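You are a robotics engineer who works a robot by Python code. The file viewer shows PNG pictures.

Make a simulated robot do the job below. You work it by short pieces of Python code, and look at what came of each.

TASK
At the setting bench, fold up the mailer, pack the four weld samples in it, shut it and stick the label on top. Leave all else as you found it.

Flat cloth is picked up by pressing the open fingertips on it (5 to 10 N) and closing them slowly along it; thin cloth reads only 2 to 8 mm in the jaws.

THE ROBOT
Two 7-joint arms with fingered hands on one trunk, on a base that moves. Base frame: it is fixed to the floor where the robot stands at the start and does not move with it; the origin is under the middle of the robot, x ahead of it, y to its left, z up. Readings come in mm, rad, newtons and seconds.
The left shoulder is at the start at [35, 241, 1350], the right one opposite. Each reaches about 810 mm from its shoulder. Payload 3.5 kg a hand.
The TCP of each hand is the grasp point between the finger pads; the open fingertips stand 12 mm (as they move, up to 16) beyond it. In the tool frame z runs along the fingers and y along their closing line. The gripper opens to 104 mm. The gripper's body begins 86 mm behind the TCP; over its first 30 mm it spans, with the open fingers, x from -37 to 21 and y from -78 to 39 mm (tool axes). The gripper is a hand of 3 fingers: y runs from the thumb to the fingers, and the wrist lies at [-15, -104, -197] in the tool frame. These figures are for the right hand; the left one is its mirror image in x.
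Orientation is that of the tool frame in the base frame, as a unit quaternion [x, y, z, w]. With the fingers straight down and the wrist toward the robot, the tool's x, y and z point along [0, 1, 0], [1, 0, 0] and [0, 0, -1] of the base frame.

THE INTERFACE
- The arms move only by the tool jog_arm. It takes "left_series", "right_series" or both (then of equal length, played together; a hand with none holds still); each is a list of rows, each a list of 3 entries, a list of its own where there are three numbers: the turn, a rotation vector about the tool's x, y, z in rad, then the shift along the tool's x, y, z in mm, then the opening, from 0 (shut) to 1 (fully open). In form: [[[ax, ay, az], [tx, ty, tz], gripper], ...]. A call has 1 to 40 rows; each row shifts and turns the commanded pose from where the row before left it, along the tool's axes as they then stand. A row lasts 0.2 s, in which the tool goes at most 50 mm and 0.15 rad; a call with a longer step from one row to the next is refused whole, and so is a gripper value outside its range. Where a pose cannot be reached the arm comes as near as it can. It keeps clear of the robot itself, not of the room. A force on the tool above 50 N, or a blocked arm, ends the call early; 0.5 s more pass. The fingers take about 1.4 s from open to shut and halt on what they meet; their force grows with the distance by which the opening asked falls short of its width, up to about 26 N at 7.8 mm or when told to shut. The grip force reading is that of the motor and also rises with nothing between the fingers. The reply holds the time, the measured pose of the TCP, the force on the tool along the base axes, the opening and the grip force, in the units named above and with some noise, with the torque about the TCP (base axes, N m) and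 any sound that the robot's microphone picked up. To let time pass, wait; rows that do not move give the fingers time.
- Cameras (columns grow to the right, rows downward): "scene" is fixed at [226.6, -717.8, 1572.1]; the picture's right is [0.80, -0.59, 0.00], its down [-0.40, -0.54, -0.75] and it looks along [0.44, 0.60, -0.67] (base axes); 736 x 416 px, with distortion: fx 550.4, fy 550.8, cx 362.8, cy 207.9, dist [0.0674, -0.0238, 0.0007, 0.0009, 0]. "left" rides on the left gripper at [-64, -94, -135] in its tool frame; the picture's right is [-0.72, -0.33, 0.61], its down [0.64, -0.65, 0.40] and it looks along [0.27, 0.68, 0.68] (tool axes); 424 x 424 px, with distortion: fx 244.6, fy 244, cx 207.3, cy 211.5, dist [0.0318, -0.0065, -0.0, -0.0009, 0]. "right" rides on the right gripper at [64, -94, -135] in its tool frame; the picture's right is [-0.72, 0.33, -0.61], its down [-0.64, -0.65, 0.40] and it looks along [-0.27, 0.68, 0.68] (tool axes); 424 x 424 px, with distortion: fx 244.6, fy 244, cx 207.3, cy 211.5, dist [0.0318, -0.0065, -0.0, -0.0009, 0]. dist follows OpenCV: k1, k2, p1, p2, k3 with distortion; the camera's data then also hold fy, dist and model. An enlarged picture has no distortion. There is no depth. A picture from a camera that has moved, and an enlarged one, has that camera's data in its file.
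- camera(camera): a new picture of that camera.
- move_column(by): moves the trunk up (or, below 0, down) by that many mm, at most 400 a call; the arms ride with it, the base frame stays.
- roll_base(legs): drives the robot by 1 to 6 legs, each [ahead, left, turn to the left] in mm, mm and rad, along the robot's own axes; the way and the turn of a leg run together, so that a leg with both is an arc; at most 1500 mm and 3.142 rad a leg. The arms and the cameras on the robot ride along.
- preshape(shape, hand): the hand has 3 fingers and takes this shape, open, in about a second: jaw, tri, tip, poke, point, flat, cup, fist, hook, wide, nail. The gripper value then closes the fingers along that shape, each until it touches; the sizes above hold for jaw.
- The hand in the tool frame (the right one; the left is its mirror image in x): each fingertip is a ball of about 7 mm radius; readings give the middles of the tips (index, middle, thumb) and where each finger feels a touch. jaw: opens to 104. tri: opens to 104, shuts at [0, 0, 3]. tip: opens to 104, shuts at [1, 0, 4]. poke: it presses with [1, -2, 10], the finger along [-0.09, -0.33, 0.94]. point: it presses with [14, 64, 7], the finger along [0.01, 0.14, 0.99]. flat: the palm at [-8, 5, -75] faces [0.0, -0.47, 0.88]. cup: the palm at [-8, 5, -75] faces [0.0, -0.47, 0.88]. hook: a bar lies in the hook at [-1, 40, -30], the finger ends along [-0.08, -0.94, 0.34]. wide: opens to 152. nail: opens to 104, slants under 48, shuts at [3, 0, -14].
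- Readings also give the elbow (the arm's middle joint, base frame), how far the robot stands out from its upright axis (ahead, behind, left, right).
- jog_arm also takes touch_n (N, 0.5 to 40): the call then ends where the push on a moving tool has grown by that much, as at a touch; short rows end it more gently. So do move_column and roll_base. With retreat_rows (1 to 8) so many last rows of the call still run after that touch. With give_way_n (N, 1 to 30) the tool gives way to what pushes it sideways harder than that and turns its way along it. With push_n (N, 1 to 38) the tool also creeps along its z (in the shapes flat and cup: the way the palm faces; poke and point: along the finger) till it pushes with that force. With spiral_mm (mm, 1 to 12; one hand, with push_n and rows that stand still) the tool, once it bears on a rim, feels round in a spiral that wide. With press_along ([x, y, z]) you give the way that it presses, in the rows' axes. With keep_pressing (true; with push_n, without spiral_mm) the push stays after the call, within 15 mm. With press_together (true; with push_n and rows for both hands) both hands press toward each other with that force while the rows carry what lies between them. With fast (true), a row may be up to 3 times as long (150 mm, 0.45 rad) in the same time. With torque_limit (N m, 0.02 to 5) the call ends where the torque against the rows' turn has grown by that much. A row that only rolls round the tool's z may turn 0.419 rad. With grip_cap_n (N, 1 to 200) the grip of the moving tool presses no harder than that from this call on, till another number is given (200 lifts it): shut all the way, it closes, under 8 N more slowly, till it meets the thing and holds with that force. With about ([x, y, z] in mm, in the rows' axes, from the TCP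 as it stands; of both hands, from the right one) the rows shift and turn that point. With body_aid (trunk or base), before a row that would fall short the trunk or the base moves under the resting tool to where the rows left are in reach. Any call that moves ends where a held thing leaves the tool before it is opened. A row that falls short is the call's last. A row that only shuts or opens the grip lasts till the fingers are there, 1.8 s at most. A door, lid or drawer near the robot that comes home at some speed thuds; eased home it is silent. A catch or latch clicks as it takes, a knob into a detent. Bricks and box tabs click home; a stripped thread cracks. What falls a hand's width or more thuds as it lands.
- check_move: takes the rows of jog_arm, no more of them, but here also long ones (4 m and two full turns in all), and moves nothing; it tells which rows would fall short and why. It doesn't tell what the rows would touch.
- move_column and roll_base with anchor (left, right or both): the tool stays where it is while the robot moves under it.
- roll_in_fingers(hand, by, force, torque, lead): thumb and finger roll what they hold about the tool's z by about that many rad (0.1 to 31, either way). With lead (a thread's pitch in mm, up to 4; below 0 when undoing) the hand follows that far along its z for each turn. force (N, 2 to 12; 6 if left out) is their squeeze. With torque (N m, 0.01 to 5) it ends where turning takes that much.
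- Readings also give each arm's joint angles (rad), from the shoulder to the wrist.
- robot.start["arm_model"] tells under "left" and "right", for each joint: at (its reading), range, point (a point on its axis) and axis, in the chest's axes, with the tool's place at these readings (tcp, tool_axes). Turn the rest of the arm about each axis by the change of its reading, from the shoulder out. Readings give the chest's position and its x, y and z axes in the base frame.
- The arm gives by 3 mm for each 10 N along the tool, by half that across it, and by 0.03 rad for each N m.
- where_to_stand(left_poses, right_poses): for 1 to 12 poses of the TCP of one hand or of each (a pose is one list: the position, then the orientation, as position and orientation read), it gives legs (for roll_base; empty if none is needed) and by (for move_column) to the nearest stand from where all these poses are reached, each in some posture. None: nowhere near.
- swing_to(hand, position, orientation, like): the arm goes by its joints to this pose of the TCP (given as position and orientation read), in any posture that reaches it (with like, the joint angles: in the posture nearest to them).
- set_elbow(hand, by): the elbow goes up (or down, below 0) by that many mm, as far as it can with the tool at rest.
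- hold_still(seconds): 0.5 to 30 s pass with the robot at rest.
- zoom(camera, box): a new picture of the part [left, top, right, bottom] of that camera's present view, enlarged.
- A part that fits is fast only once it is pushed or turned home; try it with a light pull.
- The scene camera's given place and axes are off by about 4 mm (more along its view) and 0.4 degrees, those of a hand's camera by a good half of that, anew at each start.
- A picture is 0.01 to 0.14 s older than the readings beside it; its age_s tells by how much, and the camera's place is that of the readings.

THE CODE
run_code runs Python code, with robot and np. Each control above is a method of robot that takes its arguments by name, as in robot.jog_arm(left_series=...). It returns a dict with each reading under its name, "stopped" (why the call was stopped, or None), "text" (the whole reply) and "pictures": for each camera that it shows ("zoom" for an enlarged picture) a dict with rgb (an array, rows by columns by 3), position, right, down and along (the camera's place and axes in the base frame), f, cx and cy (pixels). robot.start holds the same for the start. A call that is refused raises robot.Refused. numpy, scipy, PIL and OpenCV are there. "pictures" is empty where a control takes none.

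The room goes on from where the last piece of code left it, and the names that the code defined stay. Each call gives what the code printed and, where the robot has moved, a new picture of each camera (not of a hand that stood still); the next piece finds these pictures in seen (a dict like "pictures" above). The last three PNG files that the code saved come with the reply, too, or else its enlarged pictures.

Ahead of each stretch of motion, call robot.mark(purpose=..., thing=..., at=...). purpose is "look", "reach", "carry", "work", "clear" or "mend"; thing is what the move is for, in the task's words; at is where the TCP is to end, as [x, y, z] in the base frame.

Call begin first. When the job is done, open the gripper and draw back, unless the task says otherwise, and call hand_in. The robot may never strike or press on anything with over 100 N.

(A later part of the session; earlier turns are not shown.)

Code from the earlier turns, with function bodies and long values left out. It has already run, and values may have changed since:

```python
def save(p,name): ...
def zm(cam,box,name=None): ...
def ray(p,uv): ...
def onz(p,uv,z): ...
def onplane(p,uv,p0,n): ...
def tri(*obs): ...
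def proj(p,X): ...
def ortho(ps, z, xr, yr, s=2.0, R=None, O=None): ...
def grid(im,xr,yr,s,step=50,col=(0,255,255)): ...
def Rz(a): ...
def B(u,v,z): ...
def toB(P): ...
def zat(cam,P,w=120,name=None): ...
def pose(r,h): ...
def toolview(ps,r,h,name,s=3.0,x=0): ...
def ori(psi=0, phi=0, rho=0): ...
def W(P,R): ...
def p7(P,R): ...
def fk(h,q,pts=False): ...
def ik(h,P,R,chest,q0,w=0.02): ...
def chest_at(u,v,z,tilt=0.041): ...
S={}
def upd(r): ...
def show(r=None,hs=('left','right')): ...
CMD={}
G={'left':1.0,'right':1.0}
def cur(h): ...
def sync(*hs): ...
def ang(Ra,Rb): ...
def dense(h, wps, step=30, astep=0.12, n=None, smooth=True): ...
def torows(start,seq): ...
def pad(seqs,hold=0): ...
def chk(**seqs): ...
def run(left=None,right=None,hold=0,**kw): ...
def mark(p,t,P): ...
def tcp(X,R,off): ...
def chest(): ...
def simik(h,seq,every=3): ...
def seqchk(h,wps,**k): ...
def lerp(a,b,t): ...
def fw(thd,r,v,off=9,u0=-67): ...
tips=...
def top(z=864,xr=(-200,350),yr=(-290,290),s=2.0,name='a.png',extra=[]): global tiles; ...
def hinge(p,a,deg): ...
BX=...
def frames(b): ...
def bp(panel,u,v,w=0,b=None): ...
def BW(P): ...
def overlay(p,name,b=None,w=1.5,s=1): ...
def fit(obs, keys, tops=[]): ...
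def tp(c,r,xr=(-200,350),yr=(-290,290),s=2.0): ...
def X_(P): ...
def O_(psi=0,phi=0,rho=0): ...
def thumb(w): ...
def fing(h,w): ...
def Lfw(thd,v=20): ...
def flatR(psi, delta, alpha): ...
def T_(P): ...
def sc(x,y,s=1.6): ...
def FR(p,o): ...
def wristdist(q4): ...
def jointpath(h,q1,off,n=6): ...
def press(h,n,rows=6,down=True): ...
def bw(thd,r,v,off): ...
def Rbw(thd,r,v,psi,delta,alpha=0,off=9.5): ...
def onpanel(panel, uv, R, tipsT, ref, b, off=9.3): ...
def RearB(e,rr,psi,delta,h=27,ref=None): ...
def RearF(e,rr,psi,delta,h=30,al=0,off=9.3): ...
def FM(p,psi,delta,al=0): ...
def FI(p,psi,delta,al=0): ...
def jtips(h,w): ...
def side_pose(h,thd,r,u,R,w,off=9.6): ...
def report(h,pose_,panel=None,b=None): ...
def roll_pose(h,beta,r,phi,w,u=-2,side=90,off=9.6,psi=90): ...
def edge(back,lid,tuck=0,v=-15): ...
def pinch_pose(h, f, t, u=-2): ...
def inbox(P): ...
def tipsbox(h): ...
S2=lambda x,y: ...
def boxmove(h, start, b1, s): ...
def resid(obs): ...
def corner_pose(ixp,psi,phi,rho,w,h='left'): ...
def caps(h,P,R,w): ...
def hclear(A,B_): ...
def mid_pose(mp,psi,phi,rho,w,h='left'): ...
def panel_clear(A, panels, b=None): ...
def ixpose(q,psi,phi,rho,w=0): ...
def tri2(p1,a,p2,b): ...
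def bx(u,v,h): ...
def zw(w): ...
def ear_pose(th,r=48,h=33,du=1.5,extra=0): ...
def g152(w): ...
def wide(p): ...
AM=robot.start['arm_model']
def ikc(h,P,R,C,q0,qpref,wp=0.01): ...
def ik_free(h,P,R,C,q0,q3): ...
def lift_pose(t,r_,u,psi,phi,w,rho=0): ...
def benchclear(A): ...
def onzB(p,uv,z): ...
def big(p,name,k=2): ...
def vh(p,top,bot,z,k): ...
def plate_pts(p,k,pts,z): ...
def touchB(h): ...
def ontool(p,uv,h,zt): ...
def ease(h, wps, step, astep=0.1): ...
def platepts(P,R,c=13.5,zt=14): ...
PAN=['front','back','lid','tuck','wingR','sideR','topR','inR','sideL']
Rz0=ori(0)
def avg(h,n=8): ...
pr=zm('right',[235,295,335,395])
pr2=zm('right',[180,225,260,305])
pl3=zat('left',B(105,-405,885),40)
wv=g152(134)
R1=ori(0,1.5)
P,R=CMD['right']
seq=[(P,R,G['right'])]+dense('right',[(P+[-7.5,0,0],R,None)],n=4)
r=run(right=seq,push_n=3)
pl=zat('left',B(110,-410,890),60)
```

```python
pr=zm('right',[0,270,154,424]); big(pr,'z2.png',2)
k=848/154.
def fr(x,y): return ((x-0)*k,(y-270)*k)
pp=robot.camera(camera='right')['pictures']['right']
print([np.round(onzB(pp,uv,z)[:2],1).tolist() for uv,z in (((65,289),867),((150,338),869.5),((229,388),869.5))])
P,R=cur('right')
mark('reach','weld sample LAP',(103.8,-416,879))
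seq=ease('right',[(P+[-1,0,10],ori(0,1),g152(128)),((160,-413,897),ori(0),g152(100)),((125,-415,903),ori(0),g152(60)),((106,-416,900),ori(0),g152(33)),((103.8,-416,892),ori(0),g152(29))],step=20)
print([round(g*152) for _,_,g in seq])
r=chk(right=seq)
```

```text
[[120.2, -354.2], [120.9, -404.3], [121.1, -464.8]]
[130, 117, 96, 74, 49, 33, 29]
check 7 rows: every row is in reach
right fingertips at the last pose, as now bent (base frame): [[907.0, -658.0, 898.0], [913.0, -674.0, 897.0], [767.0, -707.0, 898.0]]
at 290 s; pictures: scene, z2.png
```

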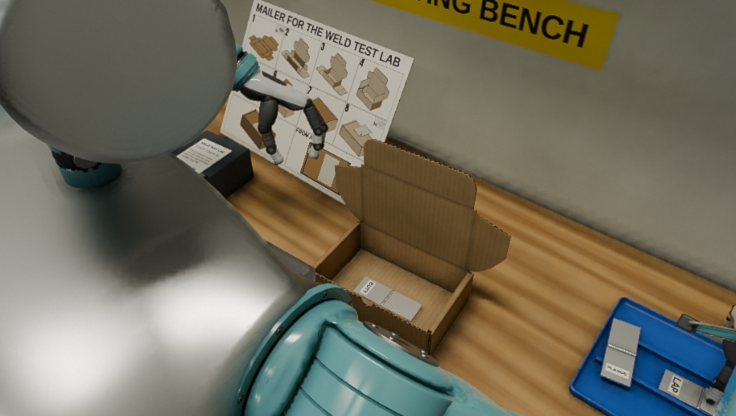

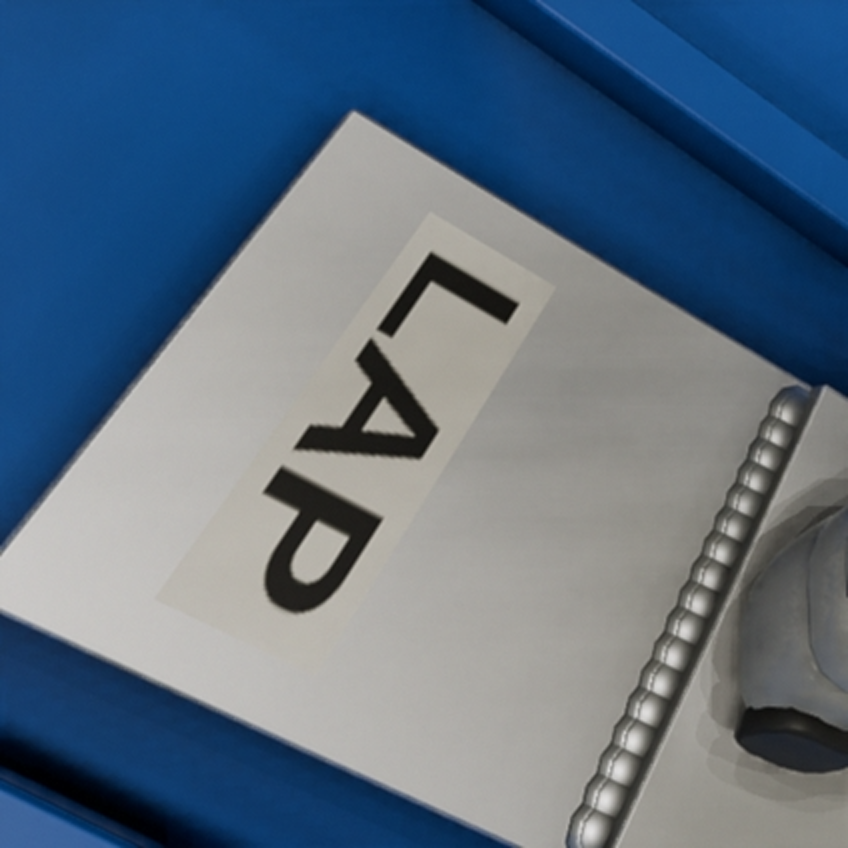

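```python
seq=ease('right',[(P+[-1,0,10],ori(0,1),g152(128)),((160,-413,897),ori(0),g152(100)),((125,-415,903),ori(0),g152(60)),((106,-416,900),ori(0),g152(33)),((103.5,-416,890),ori(0),g152(29))],step=14)
r=run(right=seq,hold=1)
show(hs=('right',)); print(tips('right'))
pl=zat('left',B(103,-410,880),45); big(pl,'z1.png',2)
pr=zat('right',B(103,-405,870),90); big(pr,'z2.png',2)
```

```text
t 292.8 stopped: None
right P [ 101.7 -417.3  888.4] z [ 0.01 -0.   -1.  ] y [1.   0.   0.01] F [ 0.5 -0.2 -0.9] T [0.01 0.03 0.03] w 33.4 g 1.6
   elbow [-282.8 -431.7 1098.5] q [ 0.36  1.05 -0.28  1.5   1.   -0.9   0.11]
   > right joints allow a turn about the tool's z of: [2.443, -1.222]
[[ 120.4 -412.1  884.1]
 [ 122.9 -428.7  885.7]
 [  75.6 -418.6  885.4]]
at 293 s; pictures: scene, right, z1.png, z2.png
```

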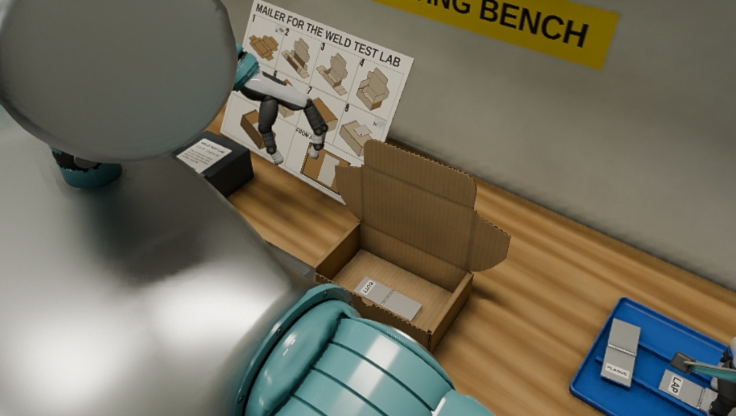

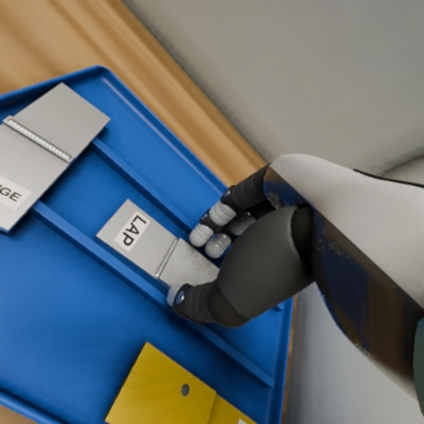

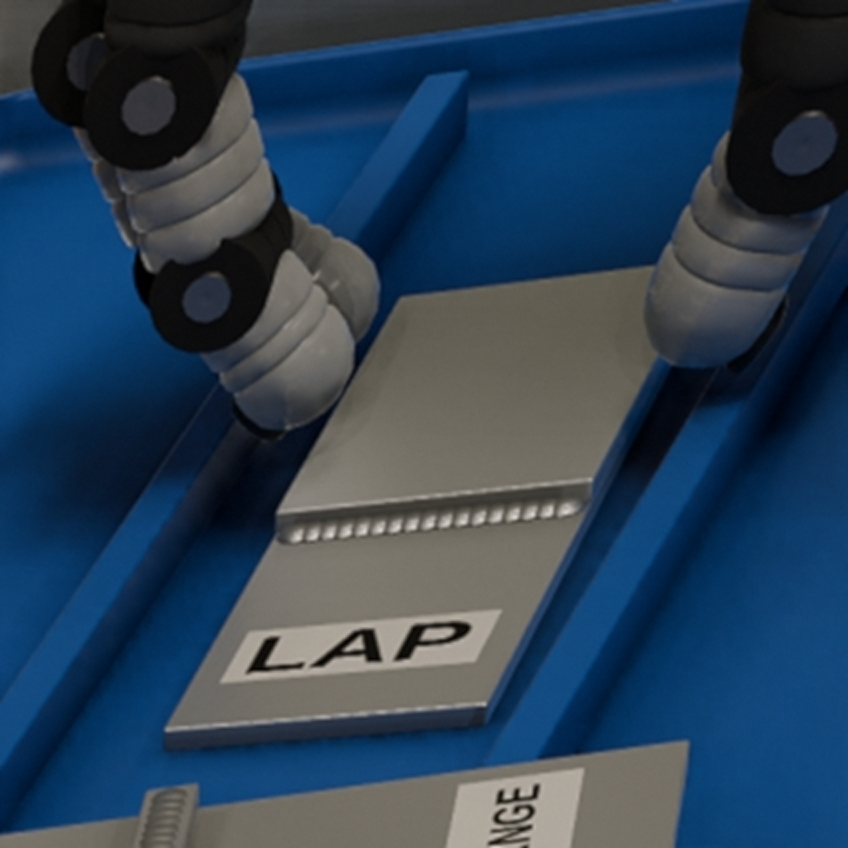

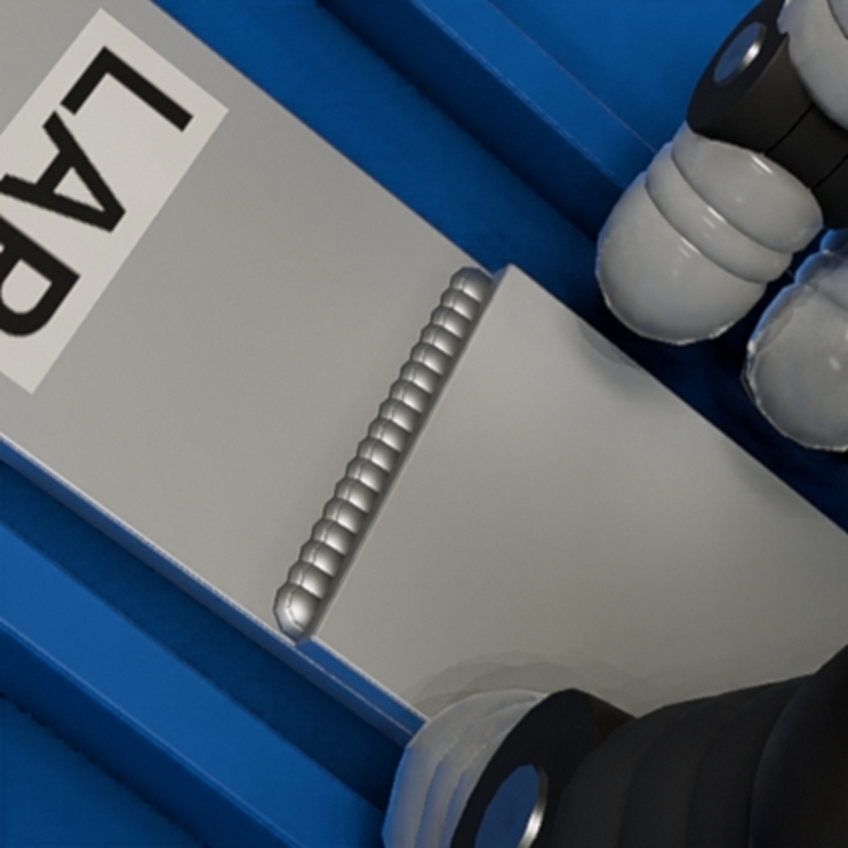

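```python
sync('right'); P,R=CMD['right']; print(P)
seq=dense('right',[((106.3,-416.5,884),Rz0,g152(25.5)),((106.5,-416.5,882),Rz0,None),((106.5,-416.5,872),Rz0,None)],step=2.5)
r=run(right=seq,touch_n=3)
show(hs=('right',)); print(tips('right')); touchB('right')
pl=zat('left',B(103,-410,880),45); big(pl,'z1.png',2)
pr=zat('right',B(103,-405,870),90); big(pr,'z2.png',2)
```

```text
[ 101.7 -417.3  888.4]
STOPPED stopped in row 6 (right hand): the force on the tool changed by as much as was asked; the commanded pose now lies on the row's line, as far along as the tool got
t 294.6 stopped: stopped in row 6 (right hand): the force on the tool changed by as much as was asked; the commanded pose now lies on the row's line, as far along as the tool got
right P [ 107.9 -416.9  881.6] z [-0.  0. -1.] y [ 1.  0. -0.] F [0.  0.  0.3] T [-0.01  0.02 -0.01] w 25.1 g 0.1
   elbow [-274.5 -427.5 1097.1] q [ 0.41  1.02 -0.3   1.45  1.   -0.92  0.09]
   > right_touch: [-, [-7.2, 25.0, 8.8], -]
   > right joints allow a turn about the tool's z of: [2.443, -1.047]
   > stopped in row 6 (right hand): the force on the tool changed by as much as was asked; the commanded pose now lies on the row's line, as far along as the tool got
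[[ 127.8 -410.6  876.8]
 [ 127.1 -427.6  877.7]
 [  87.3 -417.1  878.8]]
touch [None, [132.8, -424.1, 872.7], None]
at 295 s; pictures: scene, right, z1.png, z2.png
```

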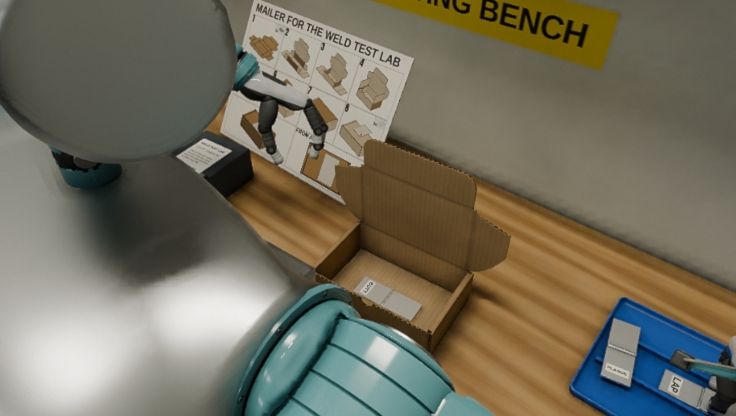

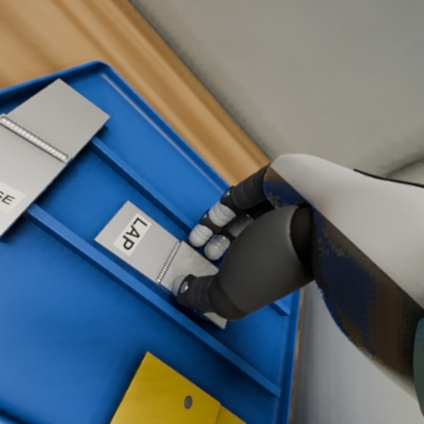

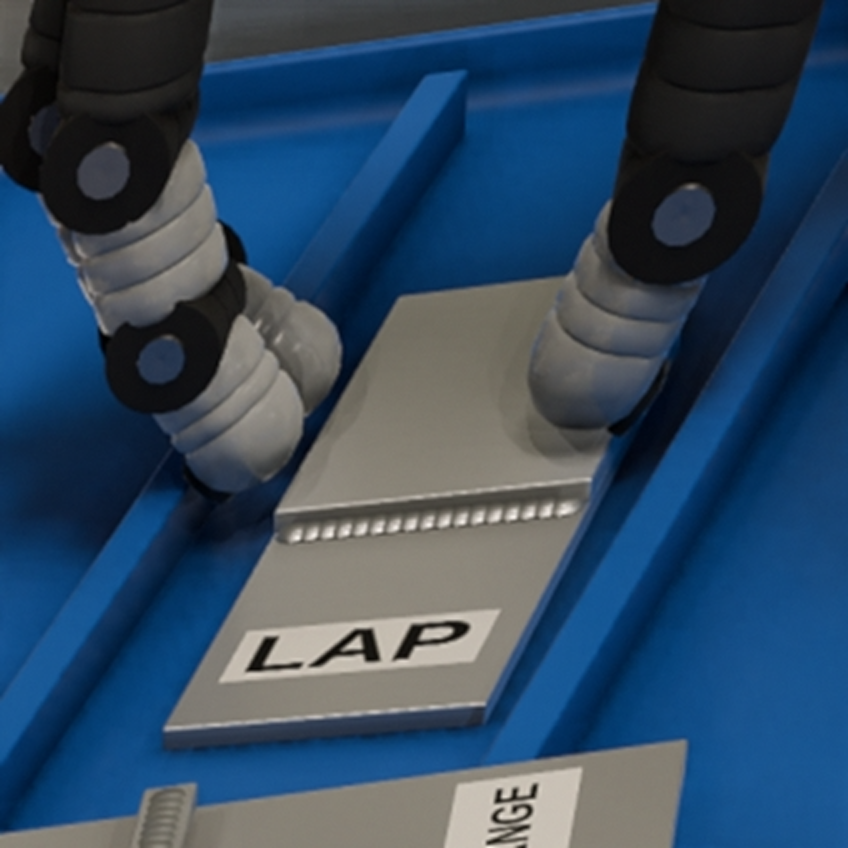

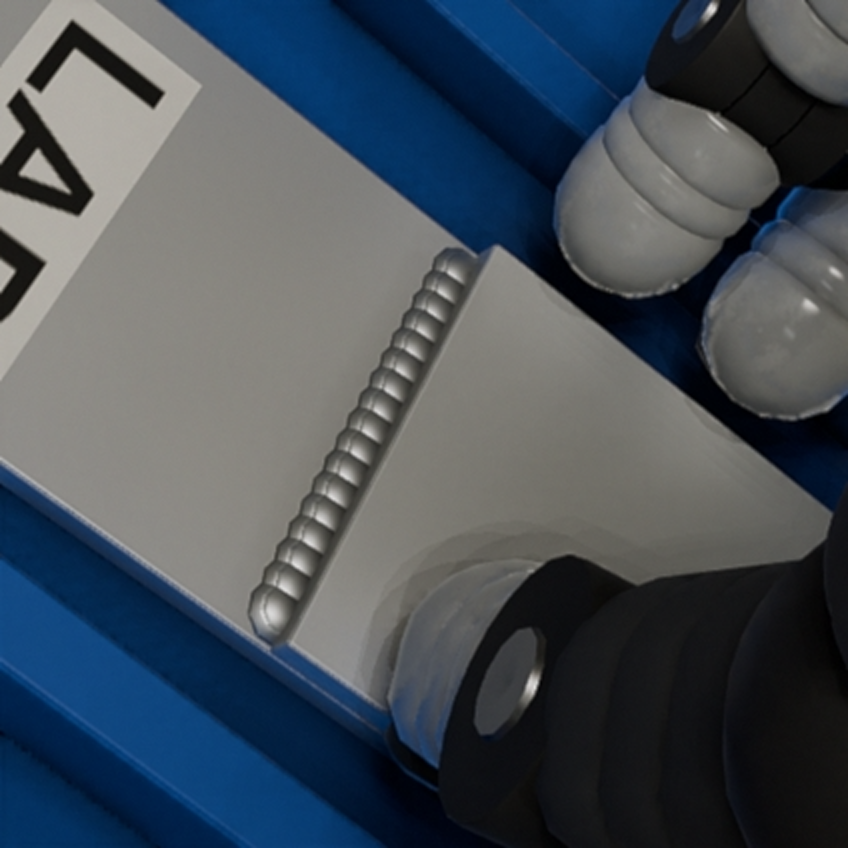

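```python
seq=dense('right',[((103.6,-416.5,881.8),Rz0,g152(29.5))],n=2)
seq+=[seq[-1]]
r=run(right=seq)
print(tips('right'),S['r']['right_gripper_width'],cur('right')[0])
r=run(right=dense('right',[((103.6,-416.5,871),Rz0,None)],step=2),touch_n=3)
show(hs=('right',)); print(tips('right')); touchB('right')
pl=zat('left',B(103,-410,880),45); big(pl,'z1.png',2)
pr=zat('right',B(103,-405,870),90); big(pr,'z2.png',2)
```

```text
[[ 124.4 -410.5  877.1]
 [ 124.5 -427.2  877.2]
 [  80.5 -416.6  877.1]] 28.2 [ 102.5 -416.4  880.8]
STOPPED stopped in row 3 (right hand): the force on the tool changed by as much as was asked; the commanded pose now lies on the row's line, as far along as the tool got
t 296.6 stopped: stopped in row 3 (right hand): the force on the tool changed by as much as was asked; the commanded pose now lies on the row's line, as far along as the tool got
right P [ 103.6 -416.6  880.3] z [-0.  0. -1.] y [ 1.  0. -0.] F [ 2.2 -0.1  0.2] T [-0.    0.03 -0.07] w 29.2 g 0.1
   elbow [-280.7 -427.9 1098.5] q [ 0.38  1.04 -0.29  1.47  1.   -0.91  0.1 ]
   > right_touch: [-, -, [4.3, -27.3, 8.5]]
   > right joints allow a turn about the tool's z of: [2.443, -1.222]
   > stopped in row 3 (right hand): the force on the tool changed by as much as was asked; the commanded pose now lies on the row's line, as far along as the tool got
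[[ 125.5 -410.7  876.6]
 [ 125.6 -427.4  876.7]
 [  81.6 -416.8  876.6]]
touch [None, None, [76.2, -412.4, 871.9]]
at 297 s; pictures: scene, right, z1.png, z2.png
```

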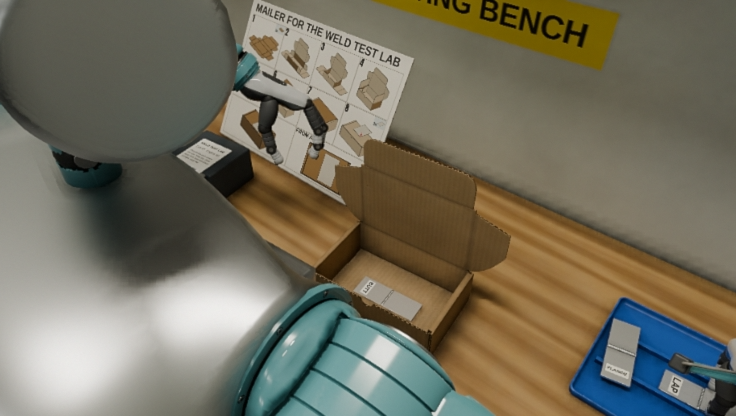

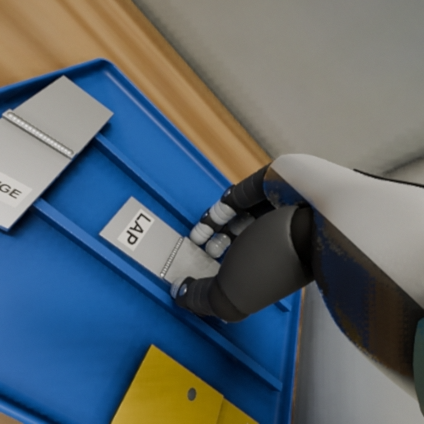

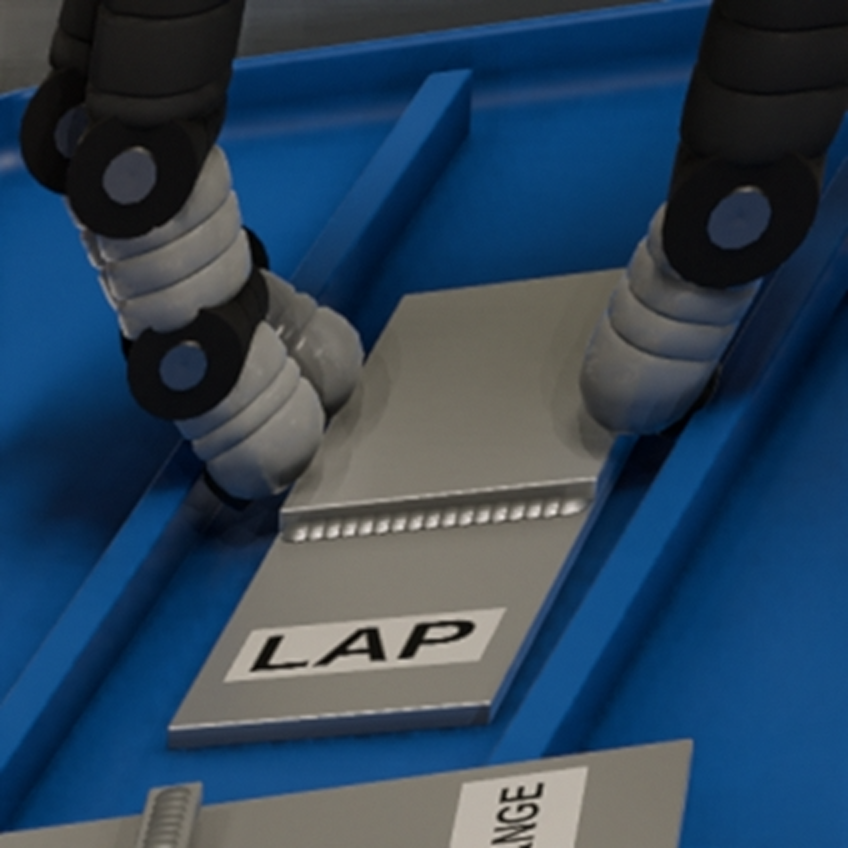

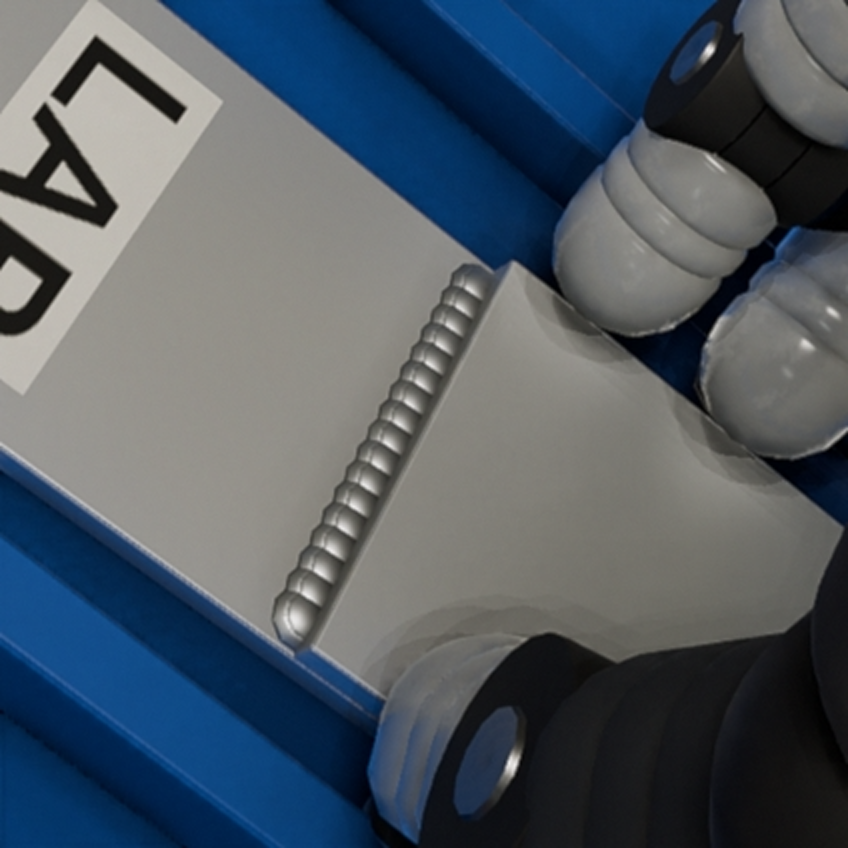

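```python
P,R=CMD['right']; print(P)
mark('work','weld sample LAP',(104,-416.5,878.5))
Pd=np.array([104.2,-416.6,P[2]-2.5])
r=run(right=[(Pd,Rz0,G['right']),(Pd,Rz0,G['right'])])
show(hs=('right',)); touchB('right')
r=run(right=[(Pd,Rz0,0.0),(Pd,Rz0,0.0),(Pd,Rz0,0.0)],grip_cap_n=14)
show(hs=('right',)); print(tips('right')); touchB('right')
pl=zat('left',B(103,-410,880),45); big(pl,'z1.png',2)
```

```text
[ 103.6 -416.6  880.3]
t 297.2 stopped: None
right P [ 104.4 -418.7  879.9] z [ 0.01  0.01 -1.  ] y [1.   0.   0.01] F [1.3 0.1 4.6] T [ 0.01  0.11 -0.01] w 28.5 g 0.1
   elbow [-281.  -430.8 1097. ] q [ 0.38  1.03 -0.29  1.47  1.   -0.9   0.09]
   > right_touch: [-, [-11.1, 27.3, 8.1], [2.8, -28.3, 7.9]]
   > right joints allow a turn about the tool's z of: [2.443, -1.222]
touch [None, [131.8, -429.7, 872.0], [76.2, -415.8, 871.8]]
t 298.3 stopped: None
right P [ 104.  -418.4  880. ] z [ 0.01  0.   -1.  ] y [1.   0.   0.01] F [1.3 1.1 4.2] T [-0.02 -0.07 -0.01] w 19.1 g 14.1
   elbow [-277.9 -429.9 1098.6] q [ 0.37  1.03 -0.29  1.47  1.   -0.9   0.1 ]
   > left_mean force: [0.05, 0.22, -0.17]
   > right_mean force: [1.55, 0.39, 4.69]
   > right_touch: [[8.9, 16.5, 11.9], [-15.8, 15.8, 11.2], [-6.1, -22.4, 11.3]]
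   > right joints allow a turn about the tool's z of: [2.443, -1.222]
[[ 119.1 -412.3  875.7]
 [ 122.8 -428.6  876.1]
 [  84.5 -419.1  877.4]]
touch [[120.6, -409.5, 868.2], [119.9, -434.2, 868.9], [81.7, -424.5, 868.5]]
at 298 s; pictures: scene, right, z1.png
```

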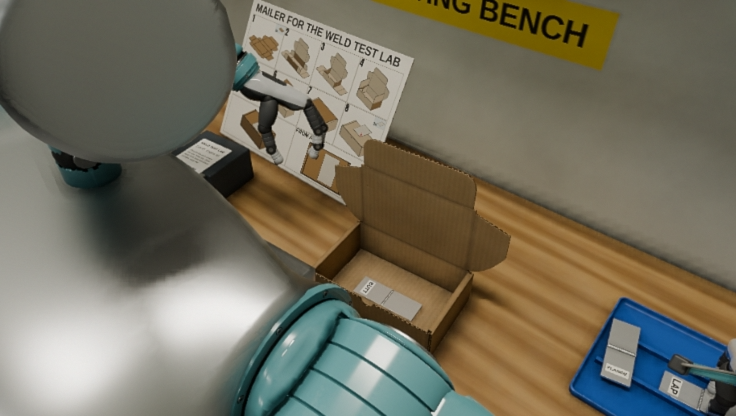

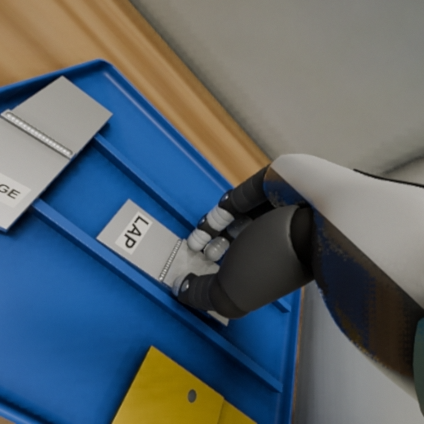

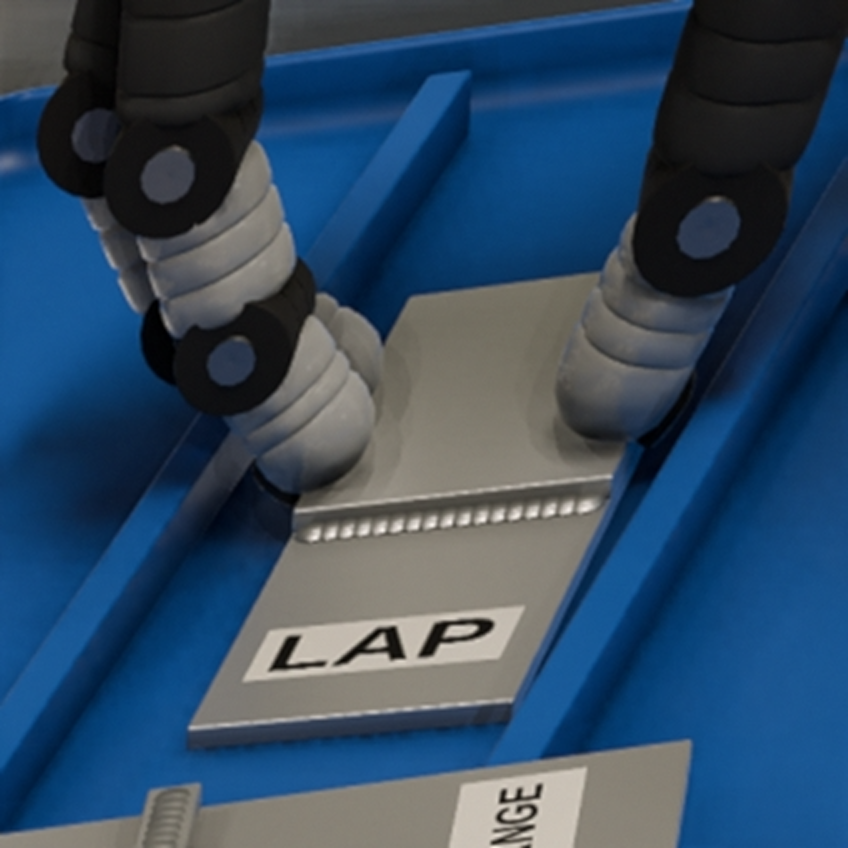

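```python
mark('carry','weld sample LAP',bx(-7,-7,20))
P,R=CMD['right']
seq=[(P+[0,0,dz],Rz0,0.0) for dz in (1.5,3.5,6.5,10.5,16,23)]
r=run(right=seq)
show(hs=('right',)); print(tips('right')); touchB('right')
pl=zat('left',B(103,-410,885),60); big(pl,'z1.png',2)
```

```text
t 299.8 stopped: None
right P [ 104.2 -416.8  900. ] z [ 0. -0. -1.] y [1. 0. 0.] F [-1.4 -0.2 -0.9] T [0.02 0.02 0.  ] w 18.4 g 13.9
   elbow [-281.8 -433.7 1106.9] q [ 0.39  1.06 -0.28  1.51  1.01 -0.94  0.12]
   > right_touch: [[6.7, 14.9, 11.2], [-15.8, 15.7, 11.1], [-5.9, -21.8, 11.0]]
   > right joints allow a turn about the tool's z of: [2.443, -1.222]
[[ 117.9 -411.   896.3]
 [ 123.1 -427.   896.1]
 [  83.8 -417.7  896.9]]
touch [[119.2, -410.1, 888.8], [120.1, -432.6, 889.0], [82.5, -422.8, 888.9]]
at 300 s; pictures: scene, right, z1.png
```

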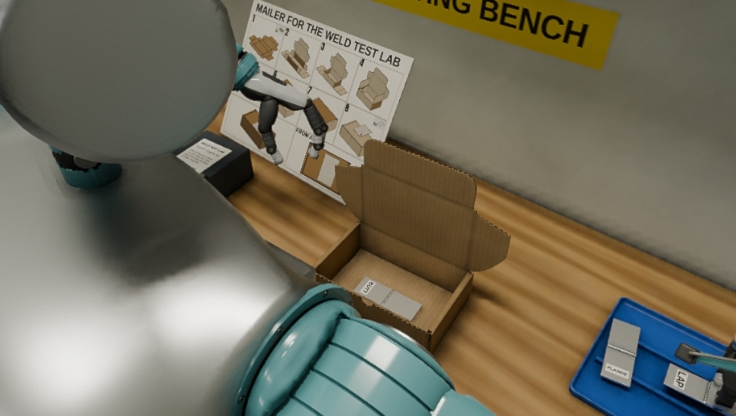

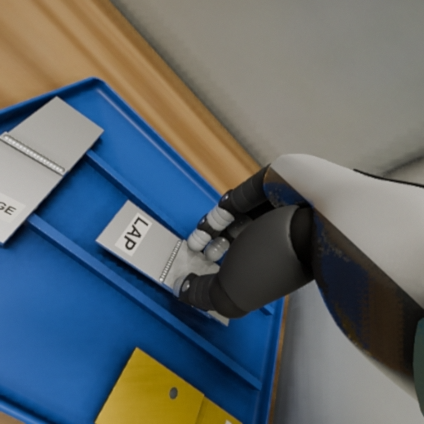

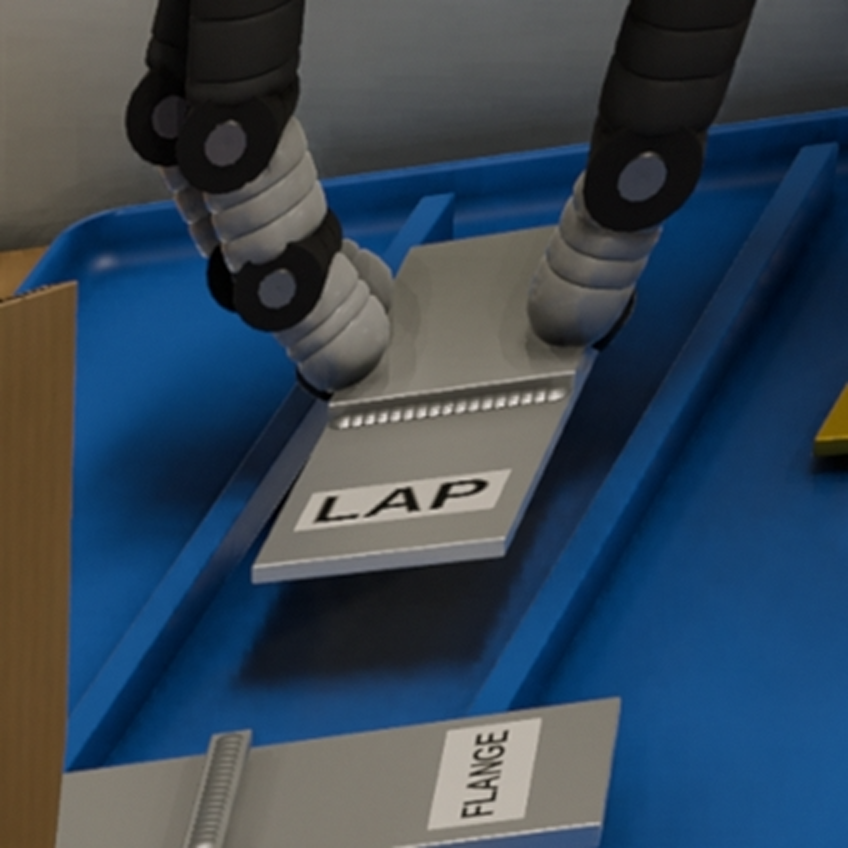

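```python
pl2=zm('left',[250,110,424,284])
print('BUTT',[np.round(inbox(onzB(pl2,uv,866)),1).tolist() for uv in ((168,299),(241,315),(277,175),(211,169))])
Rb0=ori(BX['yaw'])
wps=[((100,-405,918),Rz0,0),((60,-320,947),Rz0,0),(bx(-12,-190,100),ori(1),0),(bx(-8,-60,102),ori(2.5),0),(bx(-5,-14,84),Rb0,0),(bx(-4,-8.5,50),Rb0,0),(bx(-4,-8.5,29),Rb0,0)]
seq=ease('right',wps,step=26)
print(len(seq),min(panel_clear(caps('right',P,R,20),PAN) for P,R,g in seq),min(panel_clear(platepts(P,R,8.5,16),PAN) for P,R,g in seq))
r=chk(right=seq)
if 'every row' in r['text']:
    mark('carry','weld sample LAP',bx(-4,-8.5,20.5))
    r=run(right=seq)
    if not r['stopped']:
        r=run(right=dense('right',[(bx(-4,-8.5,16),Rb0,0)],step=2.5),touch_n=2.5)
show(hs=('right',)); print(inbox(cur('right')[0]))
pl2=zm('left',[280,130,424,274]); big(pl2,'z1.png',2)
```

```text
BUTT [[12.6, 52.2, 4.6], [-25.9, 52.2, 4.6], [-25.9, -59.0, 4.6], [12.5, -58.2, 4.6]]
23 (14.7, 'front') (20.2, 'topR')
check 23 rows: every row is in reach
right fingertips at the last pose, as now bent (base frame): [[614.0, -280.0, 887.0], [624.0, -294.0, 887.0], [585.0, -298.0, 888.0]]
STOPPED stopped in row 6 (right hand): the force on the tool changed by as much as was asked; the commanded pose now lies on the row's line, as far along as the tool got
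t 306.5 stopped: stopped in row 6 (right hand): the force on the tool changed by as much as was asked; the commanded pose now lies on the row's line, as far along as the tool got
right P [-12.8  27.  883.1] z [ 0.01  0.   -1.  ] y [1.   0.06 0.01] F [ 0.1 -1.  -0.1] T [-0.03  0.02  0.01] w 18.4 g 14.1
   elbow [-210.2 -243.5  989.1] q [ 0.55  0.31 -1.05  2.09 -0.01 -1.7   1.04]
   > right_touch: [[6.6, 14.7, 12.1], [-15.1, 16.9, 11.7], [-6.3, -21.9, 10.8]]
   > right joints allow a turn about the tool's z of: [0.524, -4.363]
   > stopped in row 6 (right hand): the force on the tool changed by as much as was asked; the commanded pose now lies on the row's line, as far along as the tool got
[-4.2 -8.4 21.7]
at 307 s; pictures: scene, right, z1.png
```

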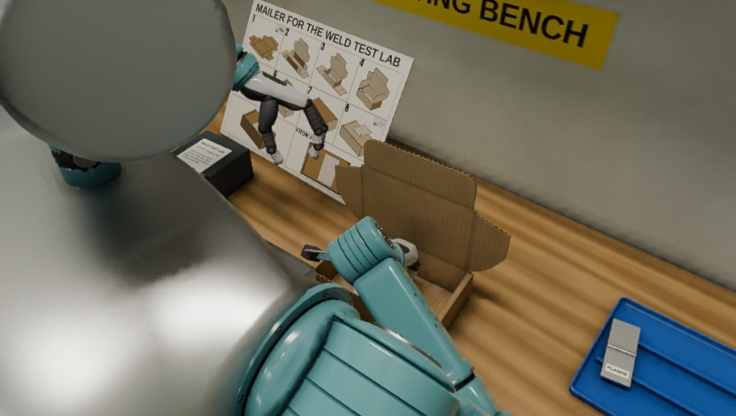

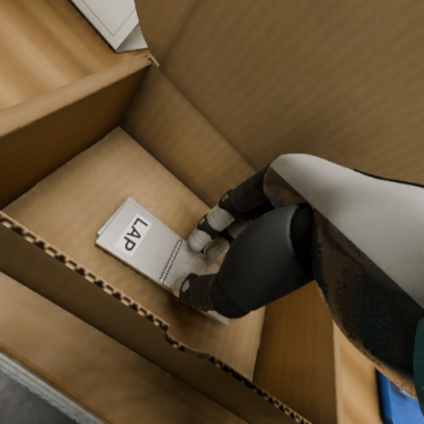

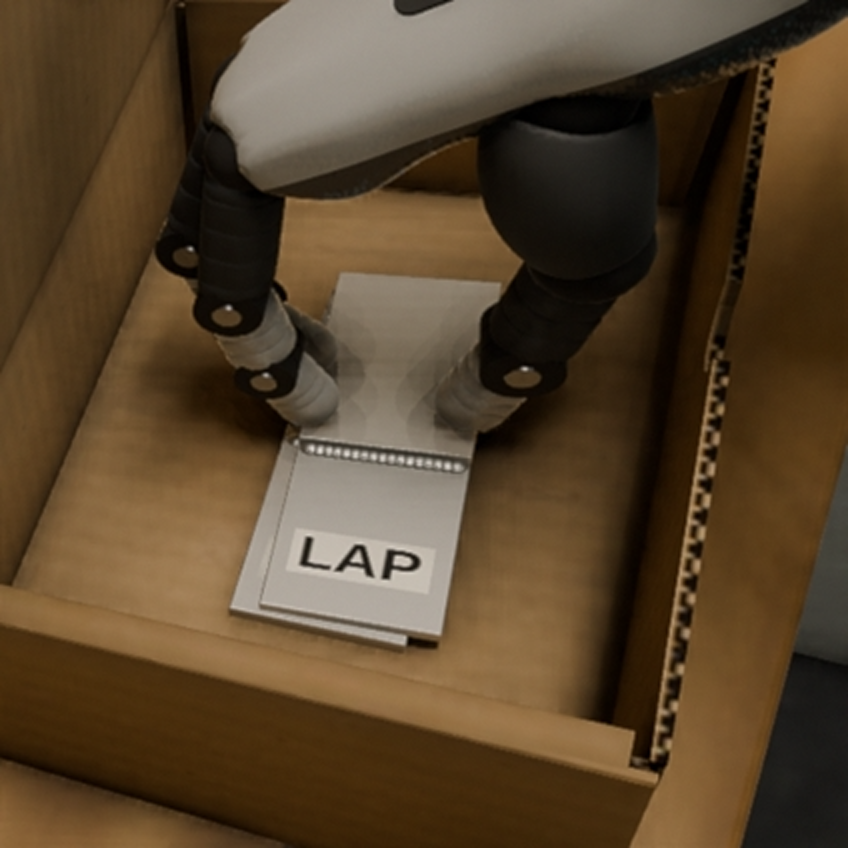

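```python
P0,R0_=CMD['right']
w1=[(bx(-4,-8.5,45),R0_,None),(bx(-8,-20,80),R0_,None),(bx(-10,-60,98),ori(2),None),(bx(-12,-180,98),ori(1),None)]
s=ease('right',w1+[((60,-320,945),ori(0),None),((103,-405,915),ori(0),None),((104,-410,895),ori(0),None)],step=34); simik('right',s,every=6)
s=ease('right',w1+[((10,-340,945),ori(0),None),((26,-450,912),ori(-2),None),((26,-458,890),ori(-2),None)],step=34); simik('right',s,every=3)
print(np.array(AM['right']['range']).T)
print(S['r']['text'])
```

```text
0 [-12.6  27.  896. ] [ 0.57  0.3  -1.03  2.11  0.01 -1.74  1.03] elb [-206.9 -238.9  990. ] wr [-118.     6.1 1092.1] 0.0 0.0
6 [ -12.3 -120.1  959.4] [ 0.48  0.7  -0.62  2.42  0.37 -1.75  0.91] elb [-240.8 -353.9 1030. ] wr [-116.4 -137.4 1156.6] 0.0 0.0
12 [  53.6 -306.5  946.9] [ 0.25  1.1  -0.22  2.04  0.8  -1.18  0.58] elb [-301.9 -440.9 1110.6] wr [ -50.8 -321.8 1144.1] 0.0 0.0
17 [ 104. -410.  895.] [ 0.38  1.03 -0.26  1.52  0.98 -0.96  0.13] elb [-280.3 -429.1 1098.8] wr [  -0.4 -425.1 1092.2] 0.0 0.0
0 [-12.6  27.  896. ] [ 0.57  0.3  -1.03  2.11  0.01 -1.74  1.03] elb [-206.9 -238.9  990. ] wr [-118.     6.1 1092.1] 0.0 0.0
3 [-15.6 -22.5 959.3] [ 0.62  0.39 -0.88  2.32  0.16 -1.93  0.97] elb [-194.4 -265.3 1006. ] wr [-119.5  -41.4 1156.5] 0.0 0.0
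6 [ -12.  -119.9  959.4] [ 0.48  0.7  -0.63  2.42  0.37 -1.75  0.91] elb [-240.6 -353.6 1029.9] wr [-116.1 -137.2 1156.6] 0.0 0.0
9 [  -4.7 -217.6  957. ] [ 0.25  1.02 -0.32  2.38  0.6  -1.43  0.83] elb [-300.3 -426.5 1085.9] wr [-108.9 -233.9 1154.2] 0.0 0.0
12 [   6.8 -314.4  948.1] [-0.13  1.22  0.06  2.19  0.81 -1.09  0.65] elb [-345.9 -458.9 1139.8] wr [ -97.6 -329.8 1145.3] 0.0 0.0
15 [  22.  -416.3  929.9] [-0.27  1.22  0.25  1.87  1.04 -0.91  0.3 ] elb [-360.2 -461.2 1145.7] wr [ -82.7 -429.2 1127.2] 0.0 0.0
18 [  26. -458.  890.] [-0.19  1.19  0.14  1.66  1.12 -0.8   0.12] elb [-354.8 -456.3 1132.4] wr [ -78.9 -469.5 1087.2] 0.0 0.0
[[-1.2 -0.4 -2.6  0.  -2.9 -2.  -3. ]
 [ 3.   2.6  2.6  2.5  2.9  2.   3. ]]
time_s: 306.5
left_position: [572.8, -70.8, 1041.5]
left_orientation: [0.812, 0.554, -0.143, 0.112]
left_wrist_force: [-0.1, 0.0, 0.5]
left_wrist_torque: [0.03, -0.02, 0.01]
left_gripper_width: 41.6
left_grip_force: 0.1
left_shape: wide
left_fingertips: [[-6.0, 27.9, 4.1], [10.9, 28.1, 4.4], [0.2, -28.9, 2.9]]
left_joint angles: [2.368, 0.915, -2.578, 2.021, -0.799, 0.353, 2.976]
left_elbow: [279.8, 148.0, 1351.0]
right_position: [603.5, -289.7, 883.1]
right_orientation: [0.578, 0.816, 0.004, 0.003]
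right_wrist_force: [0.4, -0.9, -0.1]
right_wrist_torque: [-0.03, 0.01, 0.01]
right_gripper_width: 18.4
right_grip_force: 14.1
right_shape: wide
right_fingertips: [[5.8, 13.7, 3.7], [-10.2, 18.8, 4.0], [-0.8, -20.5, 3.0]]
right_touch: [[6.6, 14.7, 12.1], [-15.1, 16.9, 11.7], [-6.3, -21.9, 10.8]]
right_joint angles: [0.553, 0.312, -1.047, 2.091, -0.007, -1.703, 1.042]
right_elbow: [489.4, -604.6, 989.1]
right joints allow a turn about the tool's z of: [0.524, -4.363]
trunk travel left (down, up): [-342.0, 412.0]
robot x, y, heading: [208.0, -365.4, 0.306]
stands out: [505.0, 240.0, 548.0, 377.0]
chest position: [239.7, -356.0, 1247.7]
chest axes: [[0.9507, 0.2948, -0.0962], [-0.2962, 0.9551, 0.0], [0.0919, 0.0285, 0.9954]]
stopped in row 6 (right hand): the force on the tool changed by as much as was asked; the commanded pose now lies on the row's line, as far along as the tool got
at 307 s; pictures: none, as the robot has not moved
```

```python
mark('clear','weld sample LAP',bx(-8,-20,80))
r=run(right=[(P0,R0_,g152(31)/104.)])
w=g152(31)
wps=[(bx(-4,-8.5,45),R0_,w),(bx(-8,-20,80),R0_,w),(bx(-10,-60,98),ori(2),w),(bx(-10,-180,98),ori(1),w),((40,-330,945),ori(-1),w),((32,-440,915),ori(-2),w),((28,-457,900),ori(-2),w),((27,-458,889),ori(-2),w)]
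seq=ease('right',wps,step=34); simik('right',seq,every=4)
r=chk(right=seq)
if 'every row' in r['text']:
    mark('reach','weld sample SPOT',(27,-458,880))
    r=run(right=seq,hold=1)
show(hs=('right',)); print(tips('right'))
pl=zat('left',B(25,-455,880),45); big(pl,'z1.png',2)
pr=zat('right',B(25,-440,870),110); big(pr,'z2.png',2)
pl2=zm('left',[280,130,424,274],'z3.png')
```

```text
0 [-12.6  27.  896. ] [ 0.57  0.3  -1.03  2.11  0.01 -1.74  1.03] elb [-206.7 -239.   990.1] wr [-118.     6.1 1092.2] 0.0 0.0
4 [-14.7 -55.6 959.4] [ 0.58  0.49 -0.8   2.37  0.23 -1.88  0.95] elb [-207.6 -295.7 1010.9] wr [-118.7  -73.9 1156.6] 0.0 0.0
8 [  -0.  -186.9  958.5] [ 0.36  0.9  -0.43  2.38  0.53 -1.55  0.85] elb [-276.3 -403.7 1063.6] wr [-104.3 -203.  1155.7] 0.0 0.0
12 [  39.  -313.4  947.1] [ 0.15  1.16 -0.15  2.08  0.8  -1.15  0.62] elb [-316.6 -449.1 1122.4] wr [ -65.6 -327.  1144.3] 0.0 0.0
16 [  32.5 -436.6  916.7] [-0.19  1.25  0.14  1.76  1.09 -0.85  0.25] elb [-349.8 -462.3 1149.3] wr [ -72.4 -448.1 1113.9] 0.0 0.0
18 [  27. -458.  889.] [-0.19  1.21  0.11  1.65  1.13 -0.78  0.13] elb [-352.7 -458.6 1138.6] wr [ -77.9 -469.5 1086.3] 0.0 0.0
check 19 rows: every row is in reach
right fingertips at the last pose, as now bent (base frame): [[799.0, -733.0, 885.0], [803.0, -749.0, 885.0], [755.0, -750.0, 887.0]]
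t 311.8 stopped: None
right P [  29.7 -457.3  887.5] z [-0. -0. -1.] y [ 1.   -0.03 -0.  ] F [0.5 0.4 0.7] T [ 0.    0.   -0.02] w 31.4 g 0.2
   elbow [-344.6 -462.3 1154.9] q [-0.17  1.27  0.04  1.65  1.15 -0.73  0.17]
   > right joints allow a turn about the tool's z of: [3.142, -1.571]
[[  52.5 -452.3  883.4]
 [  52.1 -469.1  883.6]
 [   6.7 -457.   883.9]]
at 312 s; pictures: scene, right, z1.png, z2.png, z3.png
```

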